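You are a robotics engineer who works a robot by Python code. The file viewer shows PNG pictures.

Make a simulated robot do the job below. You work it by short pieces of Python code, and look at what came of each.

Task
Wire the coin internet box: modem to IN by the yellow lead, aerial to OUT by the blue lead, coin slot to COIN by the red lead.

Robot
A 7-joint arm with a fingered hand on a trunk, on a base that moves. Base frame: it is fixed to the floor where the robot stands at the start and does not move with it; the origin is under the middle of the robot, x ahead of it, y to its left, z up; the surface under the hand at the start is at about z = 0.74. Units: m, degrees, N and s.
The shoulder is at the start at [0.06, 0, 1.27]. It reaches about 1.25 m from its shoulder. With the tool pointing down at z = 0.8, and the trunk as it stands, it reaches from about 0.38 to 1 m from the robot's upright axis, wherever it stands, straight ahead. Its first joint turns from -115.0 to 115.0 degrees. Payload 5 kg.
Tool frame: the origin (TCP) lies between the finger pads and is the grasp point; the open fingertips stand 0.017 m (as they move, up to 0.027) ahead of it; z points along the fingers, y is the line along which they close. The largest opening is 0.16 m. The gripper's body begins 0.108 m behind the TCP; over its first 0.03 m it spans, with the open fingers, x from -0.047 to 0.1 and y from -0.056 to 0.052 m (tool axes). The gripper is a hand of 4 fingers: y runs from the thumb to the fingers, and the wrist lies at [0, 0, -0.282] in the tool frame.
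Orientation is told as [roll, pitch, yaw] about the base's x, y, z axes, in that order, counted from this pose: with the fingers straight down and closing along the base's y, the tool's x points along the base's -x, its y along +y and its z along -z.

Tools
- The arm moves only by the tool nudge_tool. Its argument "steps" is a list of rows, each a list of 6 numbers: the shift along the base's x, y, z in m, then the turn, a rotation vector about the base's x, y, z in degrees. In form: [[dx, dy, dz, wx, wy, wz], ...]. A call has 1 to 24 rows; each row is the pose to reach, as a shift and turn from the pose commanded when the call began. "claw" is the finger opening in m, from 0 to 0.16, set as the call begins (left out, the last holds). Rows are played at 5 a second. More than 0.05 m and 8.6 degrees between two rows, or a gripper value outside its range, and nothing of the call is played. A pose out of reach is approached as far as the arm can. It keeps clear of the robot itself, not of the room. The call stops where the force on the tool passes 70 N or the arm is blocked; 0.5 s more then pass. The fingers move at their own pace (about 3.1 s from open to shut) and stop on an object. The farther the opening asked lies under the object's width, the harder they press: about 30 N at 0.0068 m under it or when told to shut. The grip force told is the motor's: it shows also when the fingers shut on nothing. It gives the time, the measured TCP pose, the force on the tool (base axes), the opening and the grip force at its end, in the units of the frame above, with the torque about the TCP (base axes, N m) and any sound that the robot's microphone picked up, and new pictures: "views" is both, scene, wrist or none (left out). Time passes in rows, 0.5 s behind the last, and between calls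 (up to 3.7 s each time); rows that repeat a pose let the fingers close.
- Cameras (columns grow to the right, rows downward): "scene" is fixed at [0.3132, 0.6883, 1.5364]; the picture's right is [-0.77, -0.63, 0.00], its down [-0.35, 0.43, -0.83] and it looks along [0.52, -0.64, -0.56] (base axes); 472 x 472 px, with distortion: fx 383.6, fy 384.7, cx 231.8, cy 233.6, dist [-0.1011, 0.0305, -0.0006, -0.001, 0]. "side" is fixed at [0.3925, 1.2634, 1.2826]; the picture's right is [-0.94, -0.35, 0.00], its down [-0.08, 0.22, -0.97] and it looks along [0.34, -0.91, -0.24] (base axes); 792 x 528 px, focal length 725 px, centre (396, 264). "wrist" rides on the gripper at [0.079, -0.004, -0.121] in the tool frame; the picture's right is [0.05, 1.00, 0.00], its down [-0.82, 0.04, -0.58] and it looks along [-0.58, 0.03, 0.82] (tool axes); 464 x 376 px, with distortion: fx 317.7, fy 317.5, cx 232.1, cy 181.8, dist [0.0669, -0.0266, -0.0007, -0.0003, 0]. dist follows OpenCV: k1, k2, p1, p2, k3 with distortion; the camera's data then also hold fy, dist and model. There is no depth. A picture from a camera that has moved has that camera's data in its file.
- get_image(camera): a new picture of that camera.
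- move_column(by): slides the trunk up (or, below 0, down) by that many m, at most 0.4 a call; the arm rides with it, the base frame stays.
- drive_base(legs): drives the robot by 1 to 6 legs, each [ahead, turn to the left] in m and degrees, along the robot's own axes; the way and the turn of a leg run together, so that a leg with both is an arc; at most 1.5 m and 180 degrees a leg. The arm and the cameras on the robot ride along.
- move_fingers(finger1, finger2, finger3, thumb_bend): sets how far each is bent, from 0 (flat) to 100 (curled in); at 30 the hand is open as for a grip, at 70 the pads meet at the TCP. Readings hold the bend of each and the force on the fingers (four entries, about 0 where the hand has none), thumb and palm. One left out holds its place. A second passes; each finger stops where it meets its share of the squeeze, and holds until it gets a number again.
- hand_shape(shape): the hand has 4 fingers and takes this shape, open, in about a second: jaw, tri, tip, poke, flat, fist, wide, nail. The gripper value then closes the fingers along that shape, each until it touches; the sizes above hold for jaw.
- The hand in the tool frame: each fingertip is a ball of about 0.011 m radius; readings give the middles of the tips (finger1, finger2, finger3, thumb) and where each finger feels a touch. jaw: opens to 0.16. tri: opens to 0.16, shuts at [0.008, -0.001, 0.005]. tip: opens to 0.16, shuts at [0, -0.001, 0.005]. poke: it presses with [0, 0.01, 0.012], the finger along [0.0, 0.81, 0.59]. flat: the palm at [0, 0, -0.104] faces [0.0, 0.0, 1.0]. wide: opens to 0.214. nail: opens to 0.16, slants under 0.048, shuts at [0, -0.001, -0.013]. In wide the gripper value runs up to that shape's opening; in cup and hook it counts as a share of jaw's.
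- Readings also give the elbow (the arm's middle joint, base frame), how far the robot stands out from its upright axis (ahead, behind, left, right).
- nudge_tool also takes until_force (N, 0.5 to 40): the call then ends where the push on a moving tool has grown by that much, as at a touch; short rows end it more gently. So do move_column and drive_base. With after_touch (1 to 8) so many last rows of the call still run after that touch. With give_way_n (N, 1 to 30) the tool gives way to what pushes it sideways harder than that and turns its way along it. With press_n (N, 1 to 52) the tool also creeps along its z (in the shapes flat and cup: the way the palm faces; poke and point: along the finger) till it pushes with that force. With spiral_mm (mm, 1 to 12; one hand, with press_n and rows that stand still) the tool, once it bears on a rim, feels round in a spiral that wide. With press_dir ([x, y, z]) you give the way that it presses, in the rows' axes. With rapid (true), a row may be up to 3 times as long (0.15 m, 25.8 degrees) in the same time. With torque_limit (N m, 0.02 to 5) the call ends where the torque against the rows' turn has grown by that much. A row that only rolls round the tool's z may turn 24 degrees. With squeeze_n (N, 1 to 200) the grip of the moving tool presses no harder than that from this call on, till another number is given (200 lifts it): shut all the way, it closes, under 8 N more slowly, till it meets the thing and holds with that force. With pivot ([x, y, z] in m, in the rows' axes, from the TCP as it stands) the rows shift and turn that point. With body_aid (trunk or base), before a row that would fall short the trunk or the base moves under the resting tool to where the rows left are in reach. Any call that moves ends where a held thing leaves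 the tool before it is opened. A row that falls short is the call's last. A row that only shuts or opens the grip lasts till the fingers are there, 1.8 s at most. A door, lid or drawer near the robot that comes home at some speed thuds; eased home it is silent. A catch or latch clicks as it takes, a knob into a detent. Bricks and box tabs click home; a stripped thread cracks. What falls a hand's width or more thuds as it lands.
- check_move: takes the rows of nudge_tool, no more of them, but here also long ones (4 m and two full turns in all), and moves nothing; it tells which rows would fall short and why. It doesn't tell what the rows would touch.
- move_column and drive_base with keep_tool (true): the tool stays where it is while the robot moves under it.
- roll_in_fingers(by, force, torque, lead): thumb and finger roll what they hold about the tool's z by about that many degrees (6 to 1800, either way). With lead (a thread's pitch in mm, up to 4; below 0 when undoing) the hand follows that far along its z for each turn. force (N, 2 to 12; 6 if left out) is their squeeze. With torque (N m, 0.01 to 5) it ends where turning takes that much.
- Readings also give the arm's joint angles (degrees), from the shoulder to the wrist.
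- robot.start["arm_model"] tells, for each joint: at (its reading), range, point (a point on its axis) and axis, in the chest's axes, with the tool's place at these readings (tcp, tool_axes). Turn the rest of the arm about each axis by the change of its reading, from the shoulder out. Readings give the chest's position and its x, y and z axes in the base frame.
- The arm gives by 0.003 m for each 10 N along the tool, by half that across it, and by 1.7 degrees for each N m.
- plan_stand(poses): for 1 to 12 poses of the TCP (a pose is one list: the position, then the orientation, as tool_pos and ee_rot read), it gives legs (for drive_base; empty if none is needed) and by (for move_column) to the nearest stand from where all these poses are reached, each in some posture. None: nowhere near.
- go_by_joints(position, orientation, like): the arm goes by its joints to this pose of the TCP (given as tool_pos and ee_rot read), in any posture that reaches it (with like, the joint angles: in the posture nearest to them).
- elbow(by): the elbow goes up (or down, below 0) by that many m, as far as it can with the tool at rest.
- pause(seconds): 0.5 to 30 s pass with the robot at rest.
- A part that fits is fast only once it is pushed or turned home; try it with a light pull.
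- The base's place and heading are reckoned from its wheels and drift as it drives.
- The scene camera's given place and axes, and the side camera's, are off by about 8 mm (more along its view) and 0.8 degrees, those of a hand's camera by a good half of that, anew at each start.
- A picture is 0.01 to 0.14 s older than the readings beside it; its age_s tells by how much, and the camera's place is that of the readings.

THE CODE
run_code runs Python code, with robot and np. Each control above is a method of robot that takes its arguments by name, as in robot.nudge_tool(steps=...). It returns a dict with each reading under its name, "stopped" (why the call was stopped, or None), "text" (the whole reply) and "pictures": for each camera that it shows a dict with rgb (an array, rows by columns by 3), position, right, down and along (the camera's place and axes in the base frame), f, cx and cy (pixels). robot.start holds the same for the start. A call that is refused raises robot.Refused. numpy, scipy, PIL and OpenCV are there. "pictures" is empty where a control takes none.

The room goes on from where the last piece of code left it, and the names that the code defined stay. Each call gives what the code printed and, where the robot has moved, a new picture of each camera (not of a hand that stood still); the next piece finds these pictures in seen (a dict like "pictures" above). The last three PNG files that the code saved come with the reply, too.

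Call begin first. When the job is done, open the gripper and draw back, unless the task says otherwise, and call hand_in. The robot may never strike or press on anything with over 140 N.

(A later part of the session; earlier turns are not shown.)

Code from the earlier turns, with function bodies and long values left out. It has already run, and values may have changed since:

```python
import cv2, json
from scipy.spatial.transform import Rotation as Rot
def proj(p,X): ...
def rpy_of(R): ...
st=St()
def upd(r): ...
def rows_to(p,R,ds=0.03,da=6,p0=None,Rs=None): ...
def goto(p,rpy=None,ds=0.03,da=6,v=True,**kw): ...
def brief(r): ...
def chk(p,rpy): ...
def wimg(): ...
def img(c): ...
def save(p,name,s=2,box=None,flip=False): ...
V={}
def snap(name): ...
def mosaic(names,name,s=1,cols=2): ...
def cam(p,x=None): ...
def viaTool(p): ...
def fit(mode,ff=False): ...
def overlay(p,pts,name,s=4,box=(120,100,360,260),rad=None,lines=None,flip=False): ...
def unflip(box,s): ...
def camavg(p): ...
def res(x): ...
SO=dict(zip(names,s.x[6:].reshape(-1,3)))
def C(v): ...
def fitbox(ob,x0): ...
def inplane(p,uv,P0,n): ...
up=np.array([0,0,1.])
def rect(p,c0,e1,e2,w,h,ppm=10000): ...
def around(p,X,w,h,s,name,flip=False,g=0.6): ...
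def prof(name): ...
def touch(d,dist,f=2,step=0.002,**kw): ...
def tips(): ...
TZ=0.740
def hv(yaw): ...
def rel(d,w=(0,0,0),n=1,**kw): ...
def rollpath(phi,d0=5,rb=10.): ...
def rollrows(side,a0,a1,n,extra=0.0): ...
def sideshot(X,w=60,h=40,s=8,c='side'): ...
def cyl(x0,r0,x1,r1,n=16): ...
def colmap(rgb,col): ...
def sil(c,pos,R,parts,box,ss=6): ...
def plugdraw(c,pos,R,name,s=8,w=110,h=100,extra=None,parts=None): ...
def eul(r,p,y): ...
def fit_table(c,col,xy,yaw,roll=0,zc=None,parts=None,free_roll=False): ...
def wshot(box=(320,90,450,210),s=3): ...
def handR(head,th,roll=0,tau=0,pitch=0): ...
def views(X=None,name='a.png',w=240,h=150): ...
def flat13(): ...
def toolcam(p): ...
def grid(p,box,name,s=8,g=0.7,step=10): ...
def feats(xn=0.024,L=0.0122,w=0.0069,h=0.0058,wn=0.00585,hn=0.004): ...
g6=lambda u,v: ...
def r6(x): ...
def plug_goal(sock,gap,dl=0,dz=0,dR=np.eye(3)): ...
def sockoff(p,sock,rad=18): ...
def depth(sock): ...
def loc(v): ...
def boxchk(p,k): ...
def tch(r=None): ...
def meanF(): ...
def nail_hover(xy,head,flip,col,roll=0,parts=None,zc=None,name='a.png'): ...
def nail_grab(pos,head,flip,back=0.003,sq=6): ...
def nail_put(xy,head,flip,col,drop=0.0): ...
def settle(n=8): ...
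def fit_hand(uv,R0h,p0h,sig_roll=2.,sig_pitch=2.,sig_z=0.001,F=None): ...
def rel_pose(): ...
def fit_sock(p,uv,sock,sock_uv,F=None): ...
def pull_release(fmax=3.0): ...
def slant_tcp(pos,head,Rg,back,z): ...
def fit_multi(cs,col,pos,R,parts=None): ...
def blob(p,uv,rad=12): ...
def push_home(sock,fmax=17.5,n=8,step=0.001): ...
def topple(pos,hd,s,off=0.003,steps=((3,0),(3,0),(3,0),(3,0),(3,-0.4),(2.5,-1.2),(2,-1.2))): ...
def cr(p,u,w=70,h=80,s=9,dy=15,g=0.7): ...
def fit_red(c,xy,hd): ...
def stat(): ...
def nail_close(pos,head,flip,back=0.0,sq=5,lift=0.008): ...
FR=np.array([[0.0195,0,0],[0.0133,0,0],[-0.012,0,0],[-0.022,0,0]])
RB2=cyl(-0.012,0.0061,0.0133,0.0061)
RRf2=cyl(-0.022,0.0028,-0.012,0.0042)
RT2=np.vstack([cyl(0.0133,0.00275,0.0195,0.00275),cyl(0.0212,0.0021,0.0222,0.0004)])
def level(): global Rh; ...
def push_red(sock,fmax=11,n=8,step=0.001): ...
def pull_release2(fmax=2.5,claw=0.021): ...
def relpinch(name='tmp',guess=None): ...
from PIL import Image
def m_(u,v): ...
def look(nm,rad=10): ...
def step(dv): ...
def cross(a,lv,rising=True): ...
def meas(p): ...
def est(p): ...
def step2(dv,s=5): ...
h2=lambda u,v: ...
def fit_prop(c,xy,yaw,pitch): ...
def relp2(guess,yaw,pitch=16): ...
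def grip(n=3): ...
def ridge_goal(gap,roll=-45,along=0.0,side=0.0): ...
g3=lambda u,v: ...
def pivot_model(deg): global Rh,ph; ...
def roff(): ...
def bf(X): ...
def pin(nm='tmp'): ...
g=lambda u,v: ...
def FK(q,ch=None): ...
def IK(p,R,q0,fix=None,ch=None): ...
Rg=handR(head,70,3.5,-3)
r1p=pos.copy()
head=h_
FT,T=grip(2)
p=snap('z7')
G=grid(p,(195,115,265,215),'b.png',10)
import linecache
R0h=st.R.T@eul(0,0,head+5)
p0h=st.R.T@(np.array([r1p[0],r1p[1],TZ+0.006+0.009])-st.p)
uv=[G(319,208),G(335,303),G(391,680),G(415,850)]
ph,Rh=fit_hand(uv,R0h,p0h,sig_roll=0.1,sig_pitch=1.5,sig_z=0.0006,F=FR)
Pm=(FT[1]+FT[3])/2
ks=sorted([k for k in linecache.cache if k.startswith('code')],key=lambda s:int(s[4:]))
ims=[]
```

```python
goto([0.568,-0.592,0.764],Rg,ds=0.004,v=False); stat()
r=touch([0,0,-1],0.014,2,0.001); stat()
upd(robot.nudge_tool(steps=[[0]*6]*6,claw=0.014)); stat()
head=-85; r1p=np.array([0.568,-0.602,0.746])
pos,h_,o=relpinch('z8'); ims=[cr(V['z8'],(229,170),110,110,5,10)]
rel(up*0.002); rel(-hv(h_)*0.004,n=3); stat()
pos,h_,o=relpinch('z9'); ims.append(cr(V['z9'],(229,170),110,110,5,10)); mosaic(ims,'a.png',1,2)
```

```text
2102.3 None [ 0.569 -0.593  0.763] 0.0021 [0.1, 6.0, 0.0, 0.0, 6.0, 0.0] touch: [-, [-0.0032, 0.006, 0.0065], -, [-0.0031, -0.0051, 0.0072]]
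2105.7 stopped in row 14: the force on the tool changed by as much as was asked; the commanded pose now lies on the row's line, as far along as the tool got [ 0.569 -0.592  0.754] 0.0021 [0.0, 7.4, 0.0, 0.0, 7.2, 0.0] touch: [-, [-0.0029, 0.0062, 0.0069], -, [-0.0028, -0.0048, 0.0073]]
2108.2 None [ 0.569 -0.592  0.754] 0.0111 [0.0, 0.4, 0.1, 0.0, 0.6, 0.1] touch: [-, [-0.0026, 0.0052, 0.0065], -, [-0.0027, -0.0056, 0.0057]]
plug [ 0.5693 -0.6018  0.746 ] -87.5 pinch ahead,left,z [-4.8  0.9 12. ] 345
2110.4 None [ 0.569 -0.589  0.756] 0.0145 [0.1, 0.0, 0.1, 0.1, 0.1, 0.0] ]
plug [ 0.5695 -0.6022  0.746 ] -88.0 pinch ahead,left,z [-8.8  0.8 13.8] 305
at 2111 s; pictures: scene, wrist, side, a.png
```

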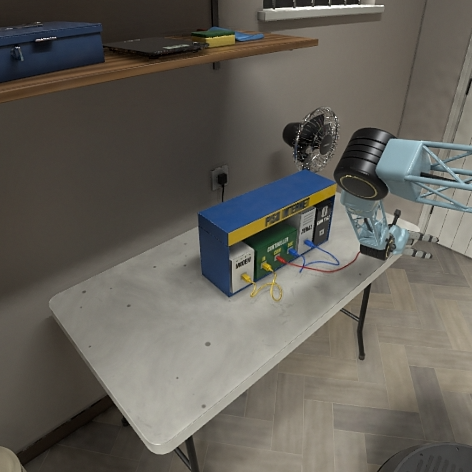

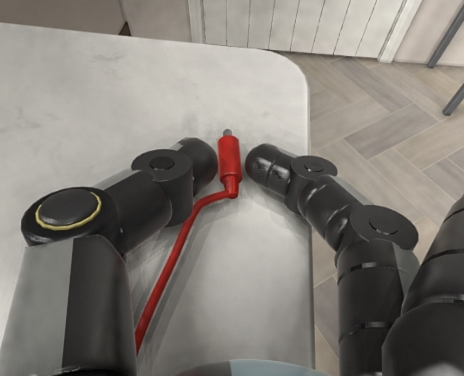

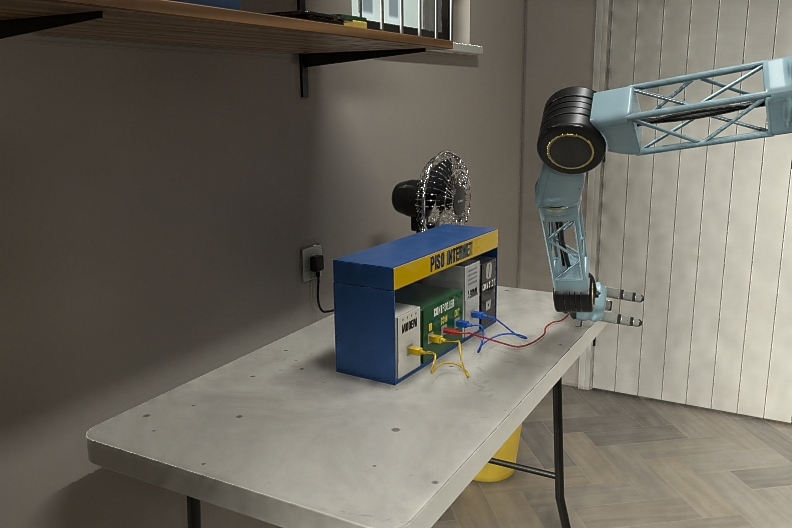

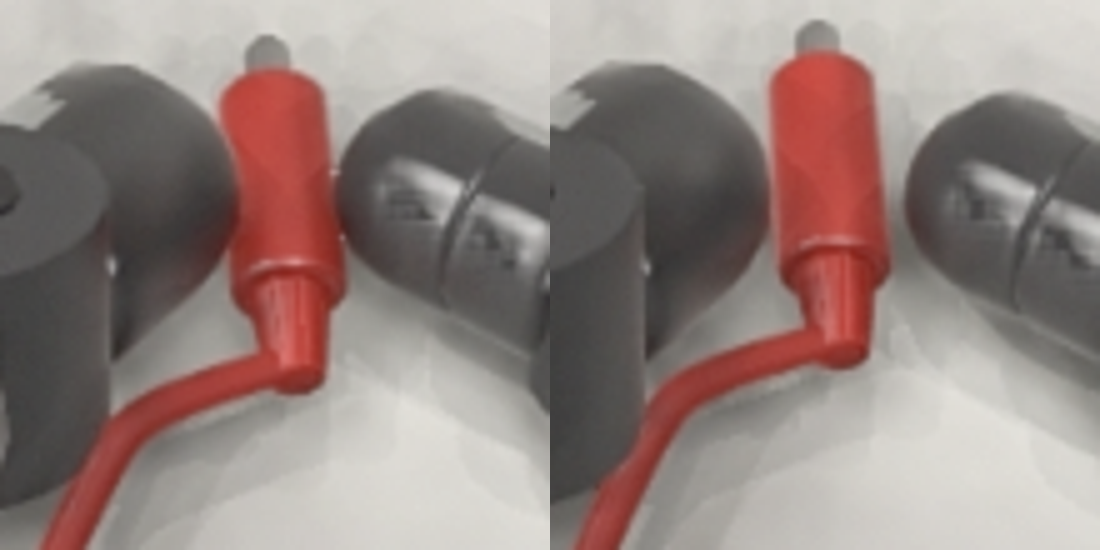

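```python
r1p=pos.copy(); head=h_
r=touch([0,0,-1],0.006,2.5,0.0007); stat()
pos,h_,o=relpinch('z10')
r=upd(robot.nudge_tool(steps=[[0]*6]*7,claw=0,squeeze_n=12,press_n=6,press_dir=[0,0,-1])); stat(); Rclose=st.R.copy(); pclose=st.p.copy()
rel(up*0.012,n=4); stat(); FT,T=grip(2)
p=snap('z11')
G=grid(p,(195,115,265,215),'b.png',10)
```

```text
2112.8 stopped in row 7: the force on the tool changed by as much as was asked; the commanded pose now lies on the row's line, as far along as the tool got [ 0.568 -0.589  0.753] 0.0135 [0.0, 1.5, 0.1, 0.1, 0.3, 0.0] touch: [-, [-0.0072, 0.0158, 0.0154], -, [-0.012, -0.0191, 0.0083]]
plug [ 0.57   -0.6016  0.746 ] -87.8 pinch ahead,left,z [-8.  -1.  11.1] 325
2115.8 None [ 0.57  -0.588  0.751] 0.005 [0.1, 10.8, 0.1, 0.0, 12.8, 0.0] touch: [-, [-0.0031, 0.0055, 0.0073], -, [-0.0042, -0.0101, 0.009]]
2117.1 None [ 0.568 -0.589  0.762] 0.0053 [0.1, 5.6, 0.0, 0.0, 5.7, 0.1] touch: [-, [-0.0031, 0.0056, 0.0067], -, [-0.0029, -0.0076, 0.0058]]
sep 30.4 tips [[-0.2, 13.2, 7.6], [-0.4, -16.9, 3.6]] touch [[-3.0, 5.0, 7.2], [-3.2, -6.6, 5.9]] F [5.6 5.6] [25.0, 69.0, 26.0, 68.0] ext [ 0.  -0.2  0.2]
at 2119 s; pictures: scene, wrist, side, b.png
```

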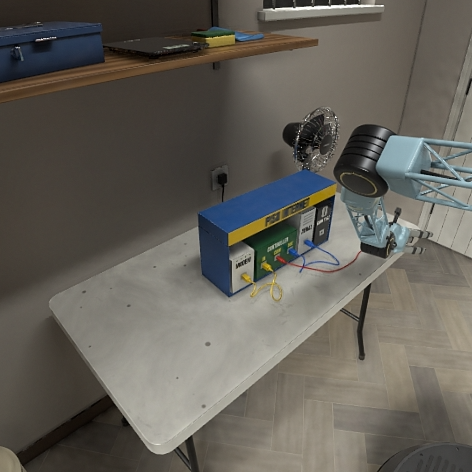

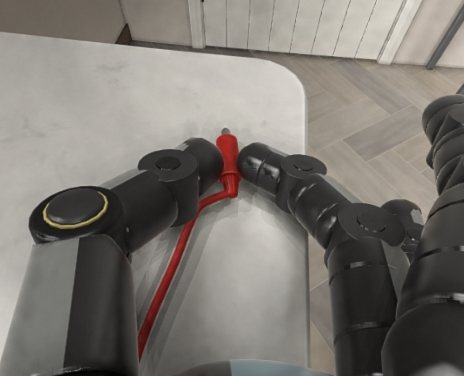

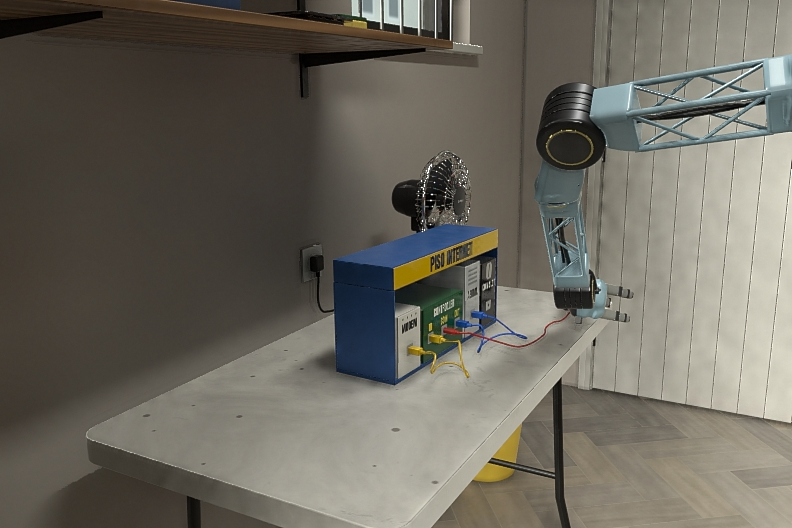

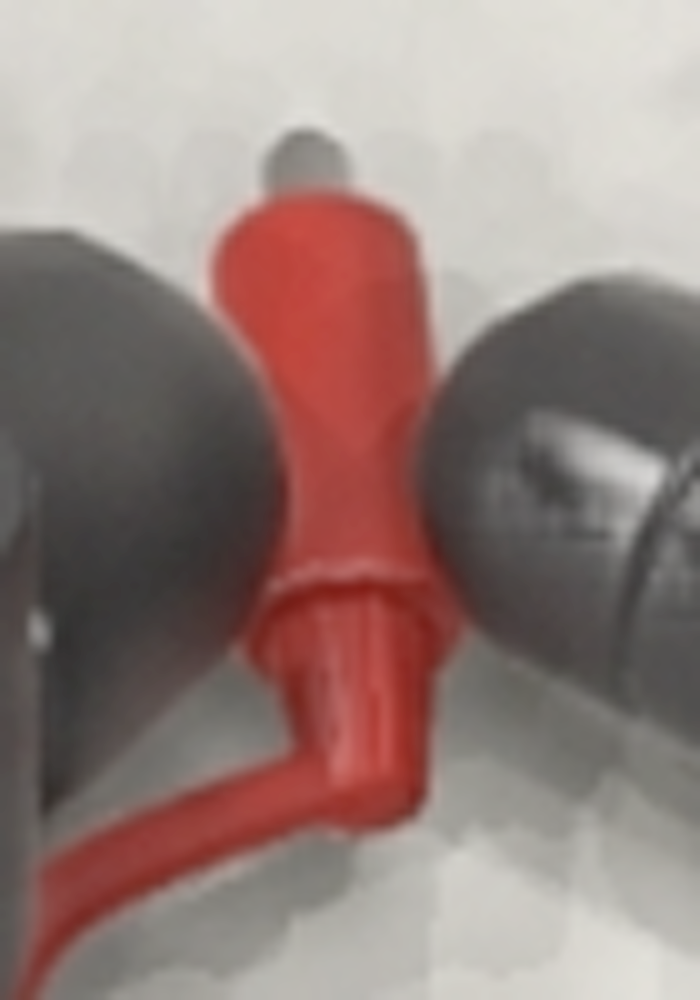

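```python
Pm=(FT[1]+FT[3])/2
R0h=Rclose.T@eul(0,0,head+3); p0h=Pm+R0h@[0.007,0,-0.0047]
uv=[G(307,170),G(317,262),G(354,632),G(370,790)]
ph,Rh=fit_hand(uv,R0h,p0h,sig_roll=0.1,sig_pitch=1.5,sig_z=0.0006,F=FR); level(); print(ph,Rh[:,0],'theta_rel',np.degrees(np.arctan2(Rh[2,0],Rh[0,0])),'yaw_rel',np.degrees(np.arcsin(Rh[1,0])))
print('tips in plug frame',((FT-ph)@Rh*1000).round(1))
print('plug world',st.p+st.R@ph,Rot.from_matrix(st.R@Rh).as_euler('xyz',degrees=True))
tc=toolcam(V['s1']); tc['rgb']=p['rgb']; plugdraw(tc,ph,Rh,'b.png',parts=[(q,(0,255,0)) for q in (RB2,RRf2,RT2)])
grid(p,(270,60,350,376),'a.png',4,g=1.0)
```

```text
fit [ 0.5253 -0.8376  0.0295] [ 0.     -0.8796 -1.0372] 1.2941186806478555
[-0.0021 -0.0017  0.0143] [ 0.3457 -0.0964  0.9334] theta_rel 69.67398618362782 yaw_rel -5.533673286330056
tips in plug frame [[ -9.2 -98.3  33.3]
 [ -7.  -14.3   4.2]
 [-30.4 -96.9 -21.3]
 [ -7.9  16.1   5.4]]
plug world [ 0.5702 -0.6014  0.7553] [  2.1323  -0.6491 -85.9699]
at 2119 s; pictures: b.png, a.png
```

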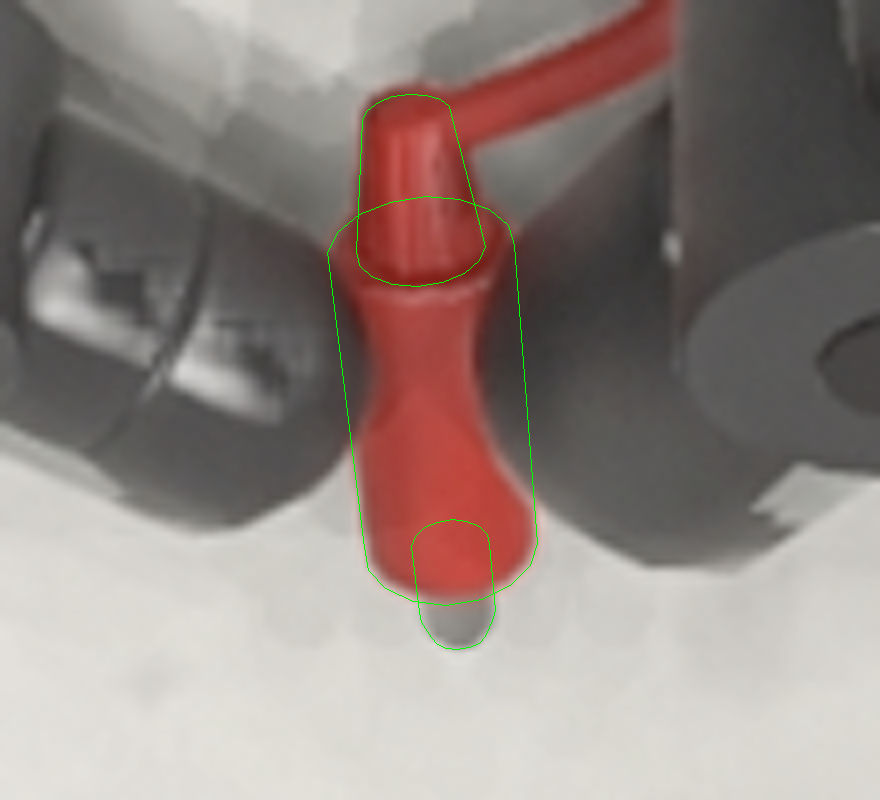

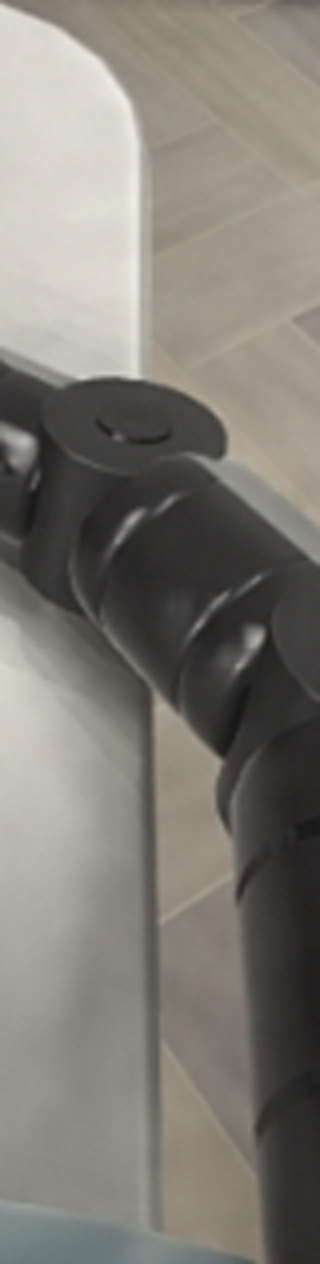

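```python
print({k:v.round(3) for k,v in SO.items()})
cn=SO['coin'] if 'coin' in SO else None
EH=-97.9; E0=np.array([0.5275+0.0012,-0.570,TZ-0.0012])
def edge_goal(gap,roll=45,side=0.0,pitch=2.5,along=0.0):
    Rw=eul(0,0,EH)@eul(roll,0,0); c=E0+Rw[:,2]*(0.0061+gap)+Rw[:,1]*side+Rw[:,0]*along
    Rt=Rw@eul(0,pitch,0)@Rh.T
    pin_=c+Rw@(Rh.T@(Pm-ph))
    return pin_-Rt@Pm,Rt
Re=eul(0,0,EH)@eul(45,0,0); print('frame',Re.round(2))
if cn is not None: print('taut',np.linalg.norm(np.array([0.567,-0.607,0.755])-cn),'edge',np.linalg.norm(E0-hv(EH)*0.022-cn))
pg,Rt=edge_goal(0.025); print(pg,rpy_of(Rt)); print(chk(pg,rpy_of(Rt)))
goto([0.562,-0.575,0.79],None,ds=0.008,v=False); stat()
pg2,Rt2=edge_goal(0.04,roll=20); goto(pg2+up*0.01,Rt2,ds=0.008,da=3,v=False); stat()
goto(pg,Rt,ds=0.006,da=3,v=False,until_force=2.5); stat(); print(np.round(st.r['joint angles']))
p=snap('e1'); print('pred edge',proj(C(p),[E0+hv(EH)*s for s in (0.06,0.03,0,-0.03,-0.06)]))
```

```text
{'modem': array([ 0.843, -0.001,  0.799]), 'in': array([ 0.827, -0.081,  0.799]), 'coin': array([ 0.815, -0.138,  0.799]), 'out': array([ 0.804, -0.195,  0.799]), 'aerial': array([ 0.789, -0.269,  0.8  ]), 'slot': array([ 0.772, -0.351,  0.8  ])}
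frame [[-0.14  0.7  -0.7 ]
 [-0.99 -0.1   0.1 ]
 [ 0.    0.71  0.71]]
taut 0.5321581215265945 edge 0.501994225962554
[ 0.5033 -0.5537  0.7656] [-64.2451  38.9098  21.8664]
every row is in reach
fingertips at the last pose, as now bent (base frame): [[0.415, -0.547, 0.715], [0.495, -0.558, 0.754], [0.458, -0.53, 0.678], [0.515, -0.561, 0.777]]
2119.9 None [ 0.562 -0.576  0.791] 0.0053 [0.0, 5.5, 0.0, 0.0, 5.6, 0.0] touch: [-, [-0.0031, 0.0052, 0.0065], -, [-0.0026, -0.0071, 0.0058]]
2122.2 None [ 0.513 -0.553  0.8  ] 0.0052 [0.0, 5.1, 0.1, 0.1, 5.1, 0.0] touch: [-, [-0.0027, 0.005, 0.0063], -, [-0.0035, -0.0065, 0.006]]
2124.5 None [ 0.501 -0.555  0.762] 0.0047 [0.0, 5.6, 0.0, 0.0, 5.6, 0.1] touch: [-, [-0.0035, 0.0053, 0.007], -, [-0.0026, -0.0065, 0.0063]]
[  4.  91. -31. 102.  64. -44. 164.]
pred edge [[214.9303 117.1476]
 [217.7707 151.1545]
 [221.0198 190.3413]
 [224.7963 236.2906]
 [229.2816 291.3917]]
at 2125 s; pictures: scene, wrist, side
```

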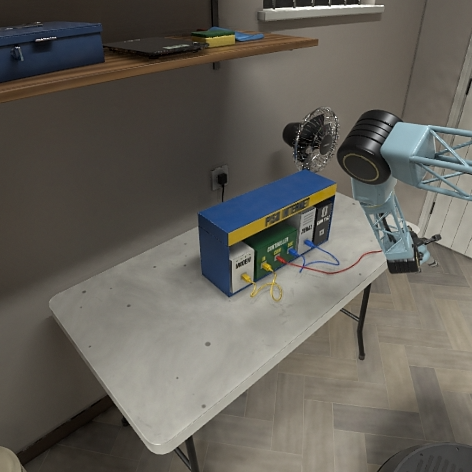

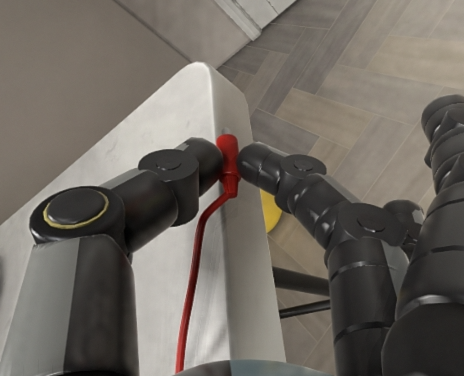

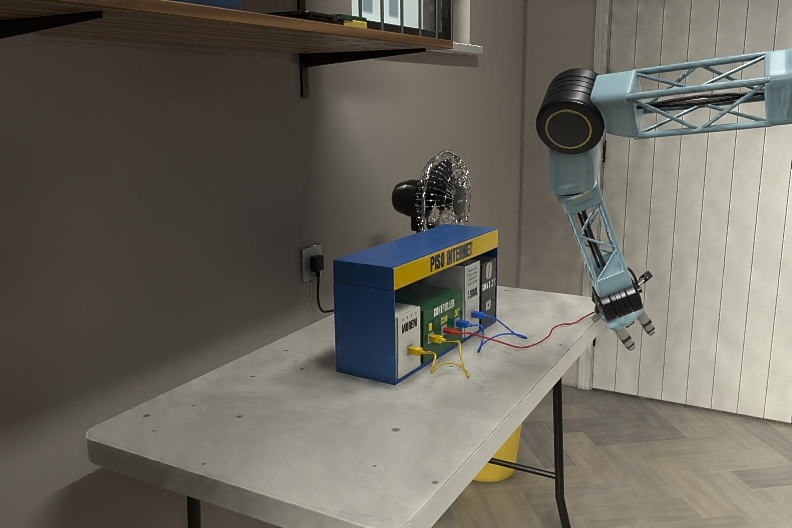

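```python
def eoff():
    pin_=st.p+st.R@Pm; ax=st.p+st.R@(ph+Rh[:,0]*((Pm-ph)@Rh[:,0]))
    o=Re.T@(ax-E0)*1000; o[2]-=6.1; return o.round(1),Rot.from_matrix(Re.T@st.R@Rh).as_euler('xyz',degrees=True).round(1)
print(eoff())
pg,Rt=edge_goal(0.015); goto(pg,Rt,ds=0.004,da=2,v=False,until_force=2.5); stat(); print(eoff())
p=snap('e2'); c=C(p); print(eoff())
im=cv2.resize(p['rgb'][50:376,180:280],None,fx=4,fy=4,interpolation=cv2.INTER_CUBIC)
for s in np.arange(-0.10,0.09,0.01):
    u,v=proj(c,E0+hv(EH)*s)[0]; cv2.circle(im,(int((u-180+.5)*4),int((v-50+.5)*4)),2,(0,255,0),-1)
Image.fromarray(im).save('a.png')
```

```text
(array([-5. , -3.2, 24.1]), array([-0.1,  2.5, -0.3]))
2126.4 None [ 0.511 -0.553  0.758] 0.0047 [0.1, 5.5, 0.1, 0.1, 5.4, 0.0] touch: [-, [-0.0031, 0.0047, 0.0059], -, [-0.003, -0.0056, 0.0061]]
(array([-9.3,  0.3, 14.7]), array([0.2, 2.5, 0.3]))
(array([-9.3,  0.7, 14.8]), array([0.2, 2.5, 0.3]))
at 2127 s; pictures: scene, wrist, side, a.png
```

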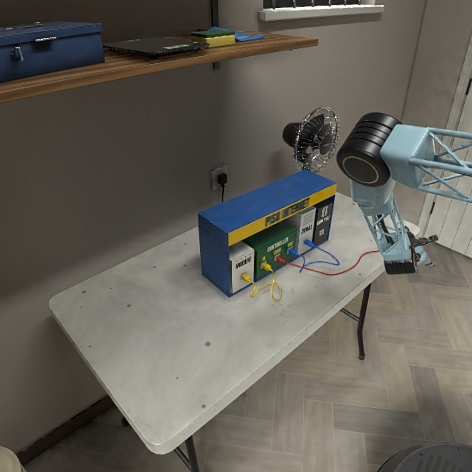

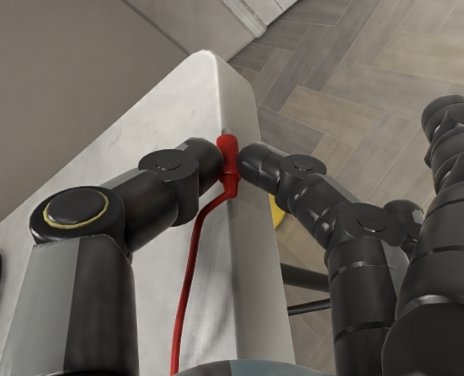

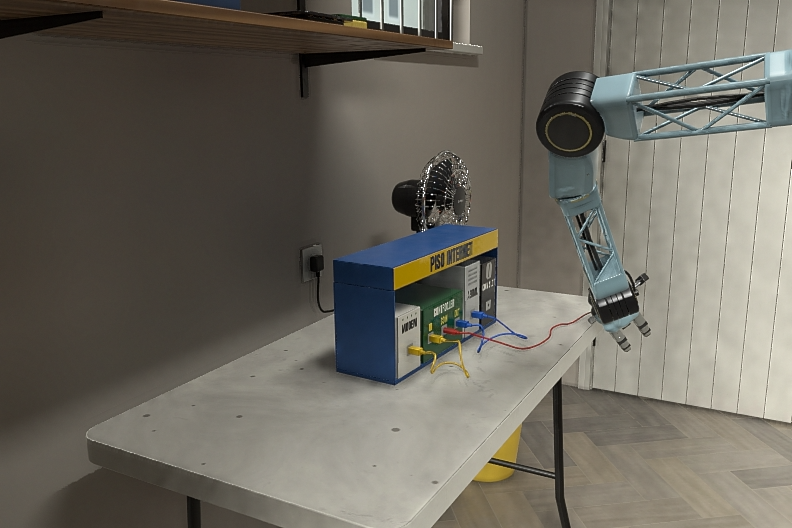

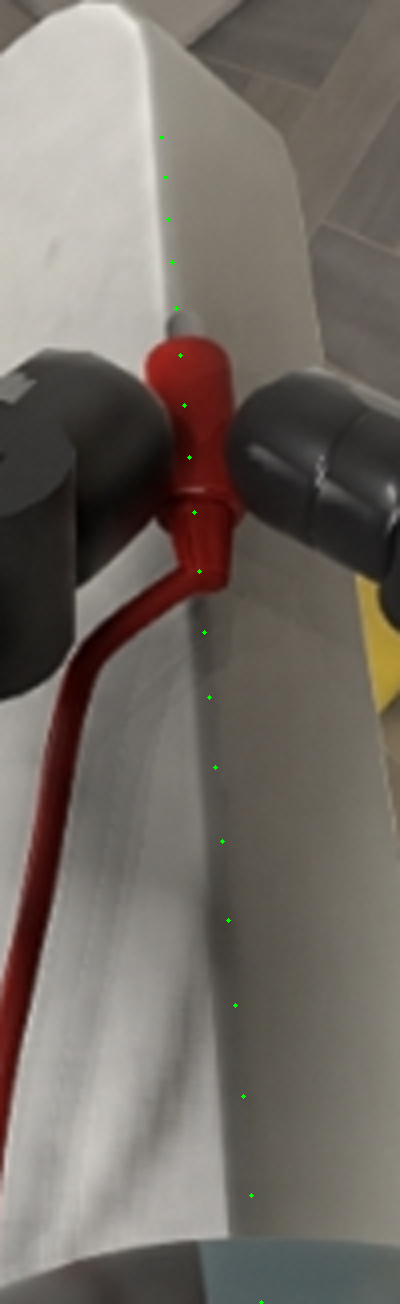

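```python
E0=E0+Re[:,1]*0.0007
def eto(gap,side=0.0,**kw):
    o,_=eoff(); d=Re@np.array([0,side-o[1]/1000,gap-o[2]/1000]); n=max(1,int(np.ceil(np.linalg.norm(d)/0.002)))
    r=rel(d,n=n,**kw); upd(robot.pause(seconds=0.5)); print(eoff(),(Re.T@st.r['mean force']).round(1),st.r['finger forces'],r['stopped'])
eto(0.008,until_force=2); eto(0.004,until_force=2)
ims=[wshot((185,110,275,230),5)]
eto(0.002,until_force=1.5)
ims.append(wshot((185,110,275,230),5)); mosaic(ims,'a.png',1,2); FT,T=grip(2)
```

```text
(array([-8.5, -0.3,  7.8]), array([0.2, 2.5, 0.3])) [ 0.3 -0.1  0.1] [0.0, 5.5, 0.1, 0.0, 5.5, 0.0] None
(array([-9.9,  0.3,  5.4]), array([0.3, 2.6, 0.3])) [-0.2  0.1 -0.3] [0.1, 5.5, 0.1, 0.1, 5.5, 0.0] None
(array([-9.2,  0.2,  3.6]), array([0.3, 2.5, 0.4])) [0.1 0.1 0.5] [0.1, 5.4, 0.0, 0.0, 5.6, 0.0] None
sep 29.3 tips [[0.1, 13.1, 6.4], [0.2, -16.1, 4.4]] touch [[-3.4, 5.2, 6.8], [-3.4, -6.2, 6.0]] F [5.5 5.5] [25.0, 69.0, 24.0, 68.0] ext [-0.1  0.3  0.2]
at 2132 s; pictures: scene, wrist, side, a.png
```

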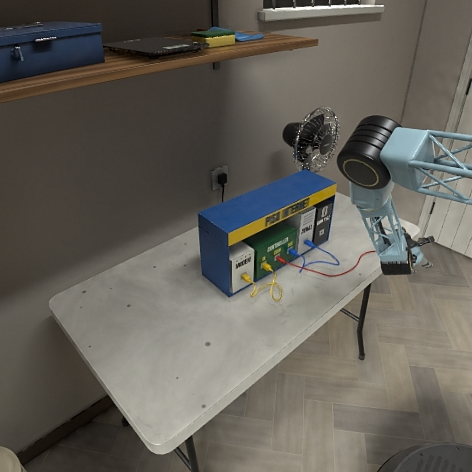

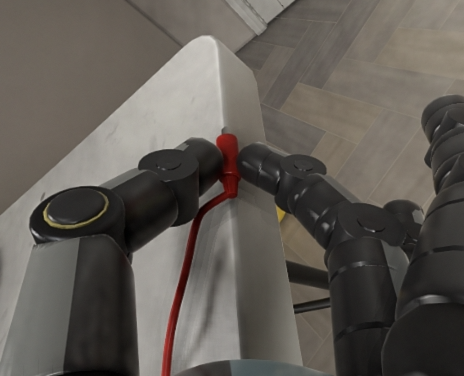

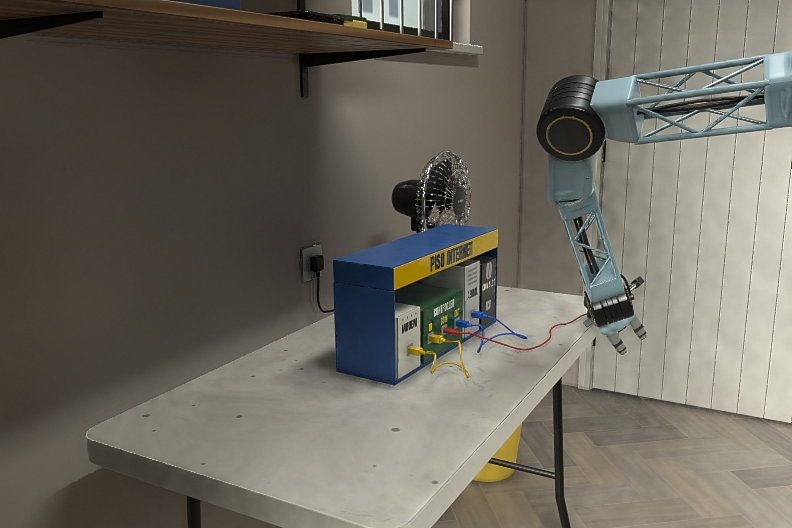

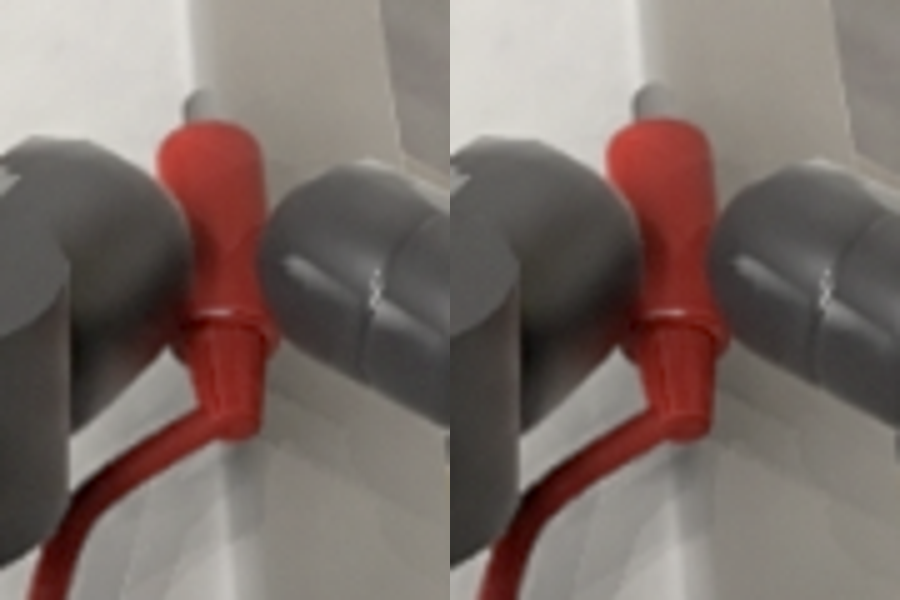

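```python
ims=[]
def estep(dz=0.001,dy=0.0):
    rel(Re@np.array([0,dy,-dz])); FT,T=grip(2); F=Re.T@st.r['mean force']; print('    ',eoff()[0],'F',F.round(1),st.r['finger forces']); ims.append(wshot((195,115,265,210),4)); return F,FT,T
for i in range(7):
    F,FT,T=estep(0.001,-eoff()[0][1]/2000)
    if F[2]>3 or st.r['finger forces'][1]<1: break
mosaic(ims,'a.png',1,min(4,len(ims)))
```

```text
sep 28.4 tips [[0.3, 12.2, 6.6], [0.2, -16.1, 4.4]] touch [[-2.1, 4.9, 6.8], [-2.3, -5.8, 6.5]] F [10.2 10.6] [27.0, 69.0, 27.0, 68.0] ext [-1.8 -0.8  2.1]
     [-9.8  0.4  2. ] F [1.1 0.3 2.7] [0.0, 10.6, 0.0, 0.0, 10.8, 0.0]
sep 27.7 tips [[-0.5, 11.5, 6.2], [0.2, -16.1, 4.4]] touch [[-1.8, 4.5, 7.1], [-1.6, -5.8, 6.0]] F [11.6 11.9] [27.0, 69.0, 27.0, 68.0] ext [-3.5 -0.1  4.3]
     [-9.6  0.4  1.7] F [0.6 0.6 5.5] [0.0, 11.6, 0.1, 0.0, 11.9, 0.0]
at 2135 s; pictures: scene, wrist, side, a.png
```

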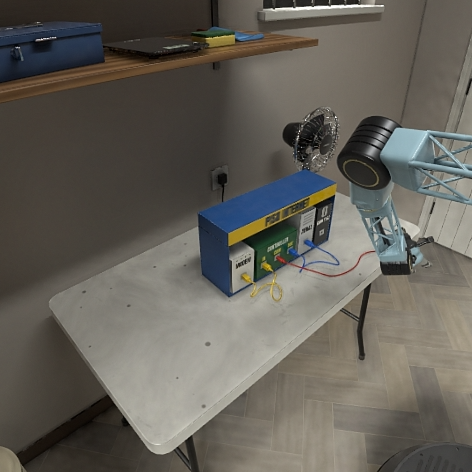

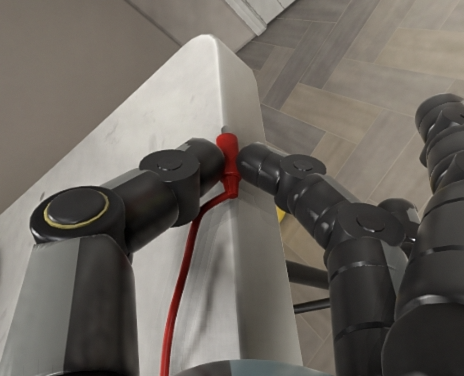

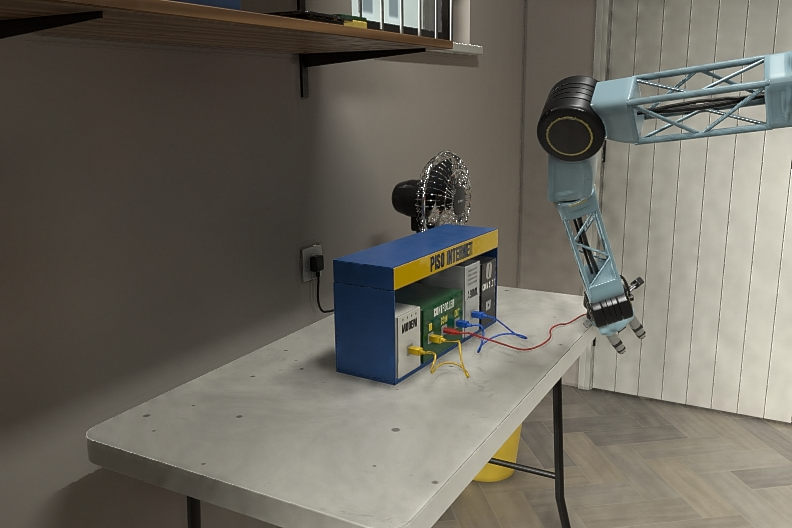

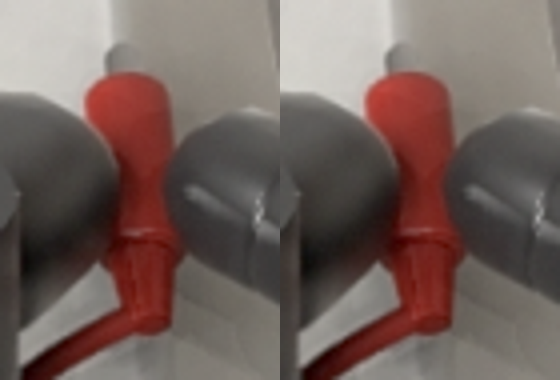

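```python
ims=[]
upd(robot.nudge_tool(steps=[[0]*6]*3,squeeze_n=4)); FT,T=grip(2); print(eoff()[0],(Re.T@st.r['mean force']).round(1))
for i in range(8):
    F,FT,T=estep(0.0007,-(eoff()[0][1]-0.3)/2000)
    off=T[:,0].mean()-FT[[1,3],0].mean()
    if F[2]>9 or st.r['finger forces'][1]<1 or off>-0.0005: break
mosaic(ims,'a.png',2 if len(ims)>4 else 1,min(4,len(ims)))
```

```text
sep 29.5 tips [[-0.2, 12.8, 7.5], [0.0, -16.6, 4.2]] touch [[-3.3, 4.9, 7.3], [-2.1, -6.5, 5.8]] F [5.3 5.5] [19.0, 69.0, 19.0, 68.0] ext [-3.7  1.   4. ]
[-9.9  0.4  1.7] [-0.5  0.1  5.5]
sep 30.0 tips [[-0.2, 12.8, 7.5], [-0.1, -17.0, 4.0]] touch [[-2.4, 4.7, 7.0], [-3.2, -6.8, 6.0]] F [5.1 5.4] [19.0, 69.0, 19.0, 68.0] ext [-4.2  1.1  4. ]
     [-9.9  0.4  1.7] F [-0.5 -0.2  5.8] [0.1, 5.1, 0.0, 0.0, 5.4, 0.0]
sep 30.0 tips [[-0.2, 12.8, 7.5], [-0.1, -17.0, 4.0]] touch [[-3.3, 5.0, 6.8], [-1.7, -7.4, 6.2]] F [5.8 6.4] [19.0, 69.0, 19.0, 68.0] ext [-5.5  1.4  6.3]
     [-9.8  0.3  1.4] F [-0.7  0.5  8.5] [0.1, 5.8, 0.0, 0.0, 6.4, 0.1]
sep 30.0 tips [[-0.2, 12.8, 7.5], [-0.1, -17.0, 4.0]] touch [[-2.9, 5.0, 7.0], [-1.7, -6.8, 6.0]] F [6.4 6.4] [19.0, 69.0, 19.0, 68.0] ext [-7.1  1.   7.4]
     [-9.2  0.9  1. ] F [-0.   0.1 10.3] [0.0, 6.4, 0.0, 0.0, 6.3, 0.0]
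at 2141 s; pictures: scene, wrist, side, a.png
```

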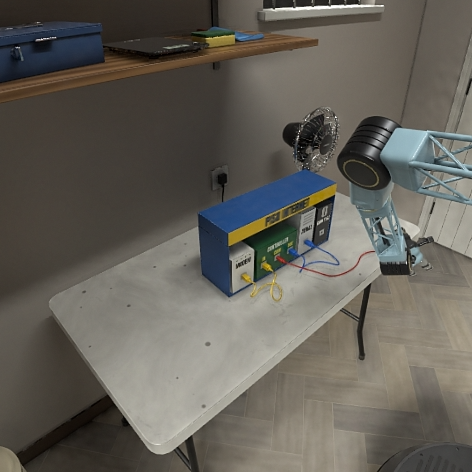

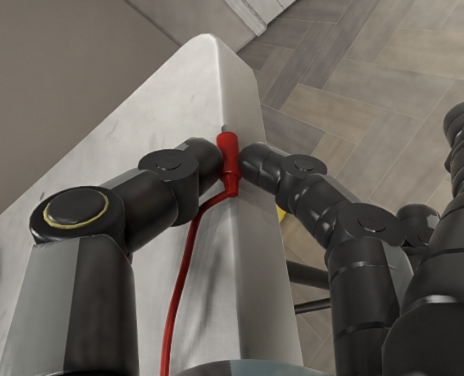

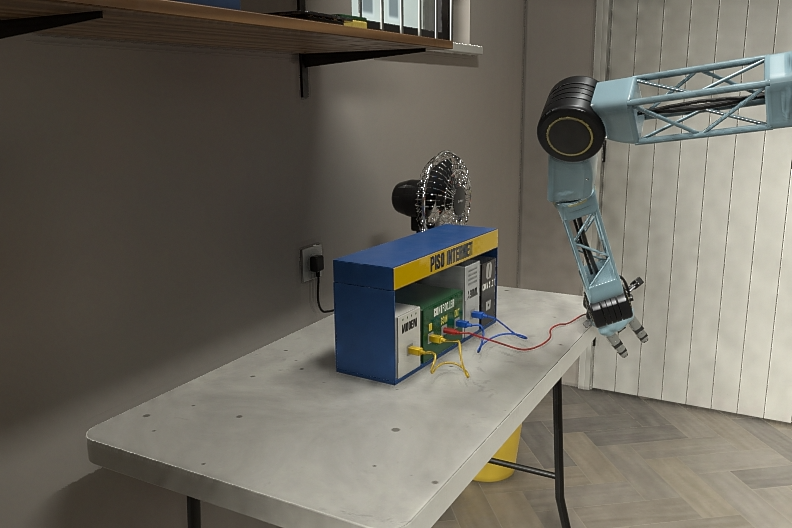

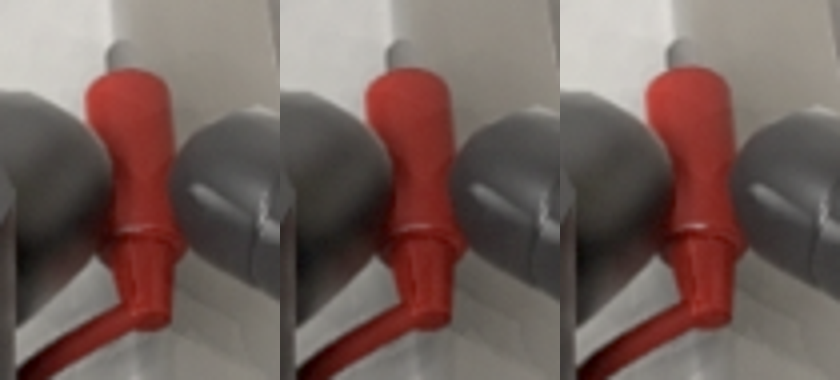

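```python
ims=[]
print(st.r['gripper_force'],st.r['grip_width'])
upd(robot.nudge_tool(steps=[[0]*6]*3,squeeze_n=2.8)); FT,T=grip(3); print(eoff()[0],(Re.T@st.r['mean force']).round(1),st.r['gripper_force'],st.r['grip_width'],st.r['finger forces']); ims.append(wshot((195,115,265,210),5))
FT,T=grip(3); print(eoff()[0],(Re.T@st.r['mean force']).round(1),st.r['gripper_force'],st.r['grip_width']); ims.append(wshot((195,115,265,210),5))
mosaic(ims,'a.png',1,2)
```

```text
3.6 0.0048
sep 29.9 tips [[-0.2, 12.8, 7.5], [0.0, -16.9, 3.8]] touch [[-2.5, 5.2, 7.0], [-2.2, -6.1, 6.1]] F [5.4 6. ] [14.0, 68.0, 14.0, 68.0] ext [-6.8  1.2  7.4]
[-9.2  1.1  1. ] [-0.3  0.3 10.1] 2.7 0.005 [0.0, 5.4, 0.0, 0.0, 6.0, 0.0]
sep 29.9 tips [[-0.2, 12.8, 7.5], [0.0, -16.9, 3.8]] touch [[-3.2, 5.0, 6.7], [-2.2, -6.0, 5.7]] F [5.5 5.9] [14.0, 68.0, 14.0, 68.0] ext [-6.7  1.2  7.3]
[-9.2  1.1  1. ] [-0.3  0.4  9.9] 3.0 0.005
at 2145 s; pictures: scene, wrist, side, a.png
```

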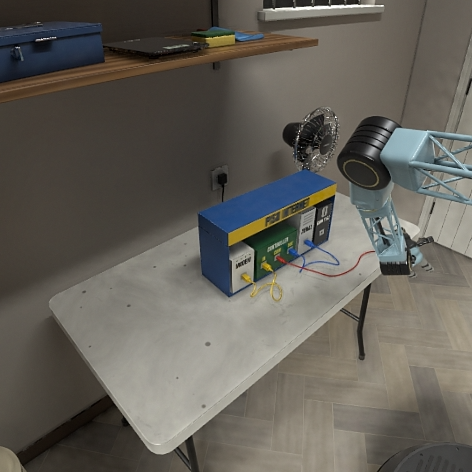

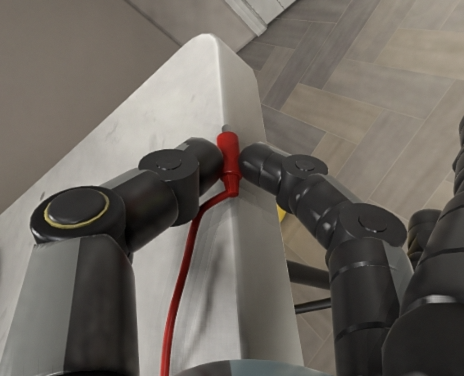

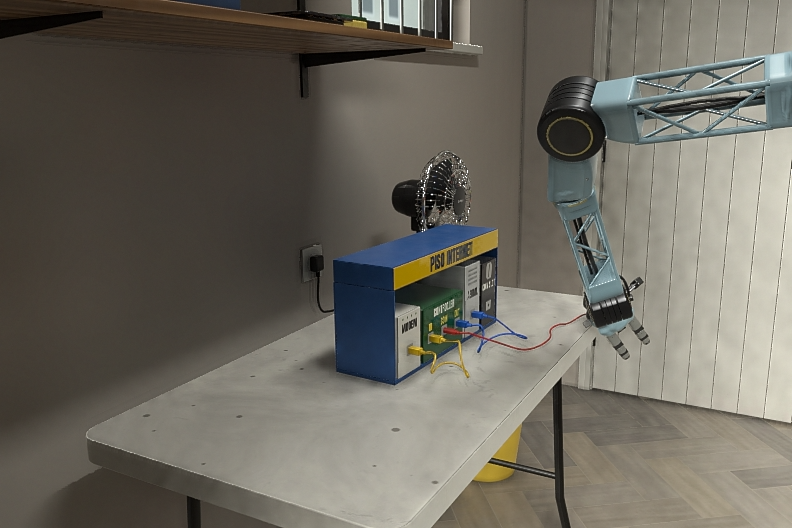

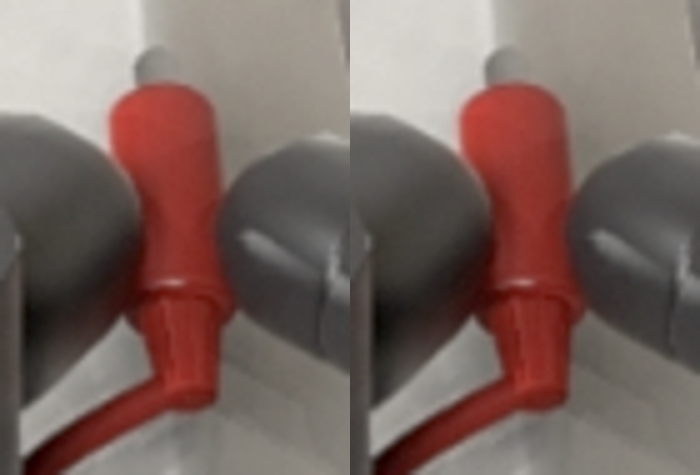

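```python
M=np.mean([upd(robot.pause(seconds=0.5))['moment'] for i in range(3)],0); print('moment in edge frame',(Re.T@M).round(3))
ims=[]
if np.linalg.norm(M)<0.35:
    upd(robot.nudge_tool(steps=[[0]*6]*3,squeeze_n=1.6)); FT,T=grip(3); print(eoff()[0],(Re.T@st.r['mean force']).round(1),st.r['gripper_force'],st.r['grip_width'],st.r['finger forces']); ims.append(wshot((195,115,265,210),5))
    mosaic(ims,'a.png',1,1)
```

```text
moment in edge frame [ 0.015 -0.062 -0.013]
sep 30.4 tips [[-0.1, 13.4, 7.2], [-0.8, -16.8, 4.1]] touch [[-2.2, 4.9, 7.1], [-1.1, -6.8, 5.7]] F [3.  4.4] [8.0, 68.0, 9.0, 68.0] ext [-2.8  0.6  4.6]
[-9.5  1.  -1.2] [-0.2  1.3  5.3] 0.9 0.0052 [0.0, 3.0, 0.0, 0.0, 4.4, 0.1]
at 2149 s; pictures: scene, wrist, side, a.png
```

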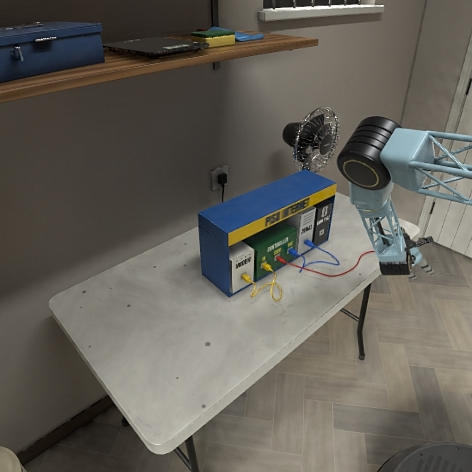

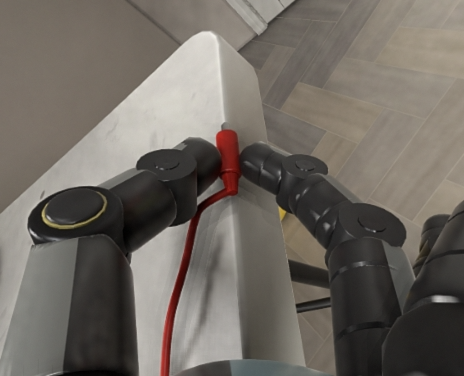

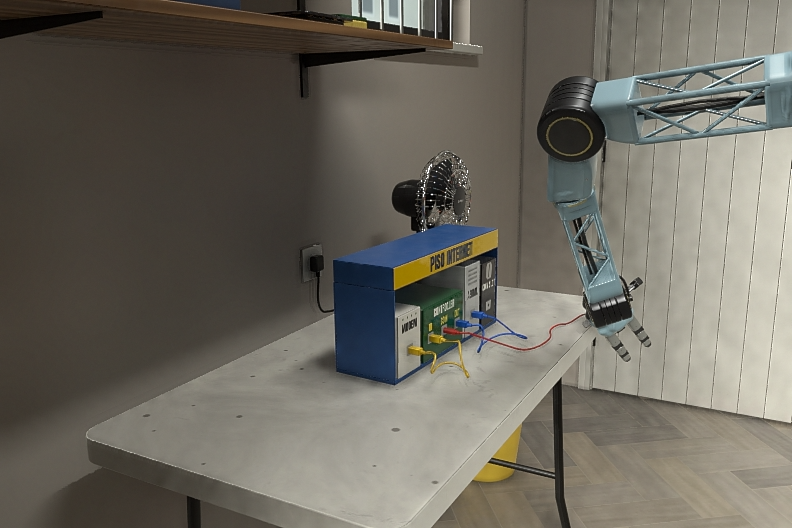

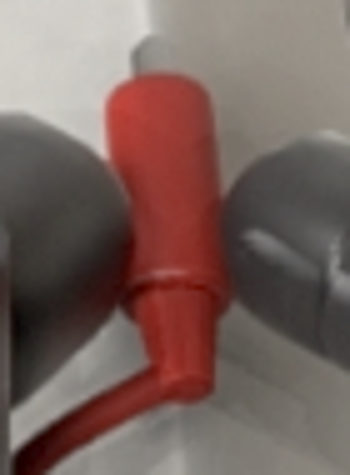

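```python
ims=[]
for i in range(6):
    Fy=(Re.T@st.r['mean force'])[1]
    F,FT,T=estep(0.0005,-0.0003 if Fy>0.8 else 0)
    FT2,T2=grip(3); T=(T*2+T2*3)/5
    off=T[:,0].mean()-FT[[1,3],0].mean(); print('   off',round(off*1000,2))
    if F[2]>9 or st.r['finger forces'][1]<0.8 or off>-0.0003: break
mosaic(ims,'a.png',2 if len(ims)>4 else 1,min(4,len(ims)))
```

```text
sep 30.7 tips [[-0.2, 12.7, 6.6], [-0.3, -17.9, 3.8]] touch [[-2.3, 5.0, 7.4], [-1.2, -7.0, 6.0]] F [2.8 4.8] [8.0, 68.0, 9.0, 68.0] ext [-2.6  1.2  5.7]
     [-9.3  0.7 -1.4] F [-0.8  2.1  5.9] [0.0, 2.8, 0.1, 0.0, 4.9, 0.1]
sep 30.7 tips [[-0.2, 12.7, 6.6], [-0.3, -17.9, 3.8]] touch [[-2.0, 5.3, 7.0], [-0.9, -6.6, 5.8]] F [2.8 4.9] [8.0, 68.0, 9.0, 68.0] ext [-3.   1.4  5.6]
   off -1.33
sep 32.4 tips [[-0.3, 14.3, 7.5], [-0.3, -17.9, 3.8]] touch [[-0.2, 5.0, 7.0], [-1.0, -7.0, 5.8]] F [2.5 5.2] [8.0, 68.0, 9.0, 68.0] ext [-1.5  1.1  4.8]
     [-10.1   0.7  -4. ] F [-0.9  2.3  4.6] [0.0, 2.5, 0.1, 0.1, 5.2, 0.1]
sep 32.4 tips [[-0.3, 14.3, 7.5], [-0.3, -17.9, 3.8]] touch [[0.4, 4.8, 6.9], [0.3, -6.8, 6.3]] F [2.5 5.1] [8.0, 68.0, 9.0, 68.0] ext [-1.6  1.1  4.9]
   off 0.27
at 2156 s; pictures: scene, wrist, side, a.png
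```

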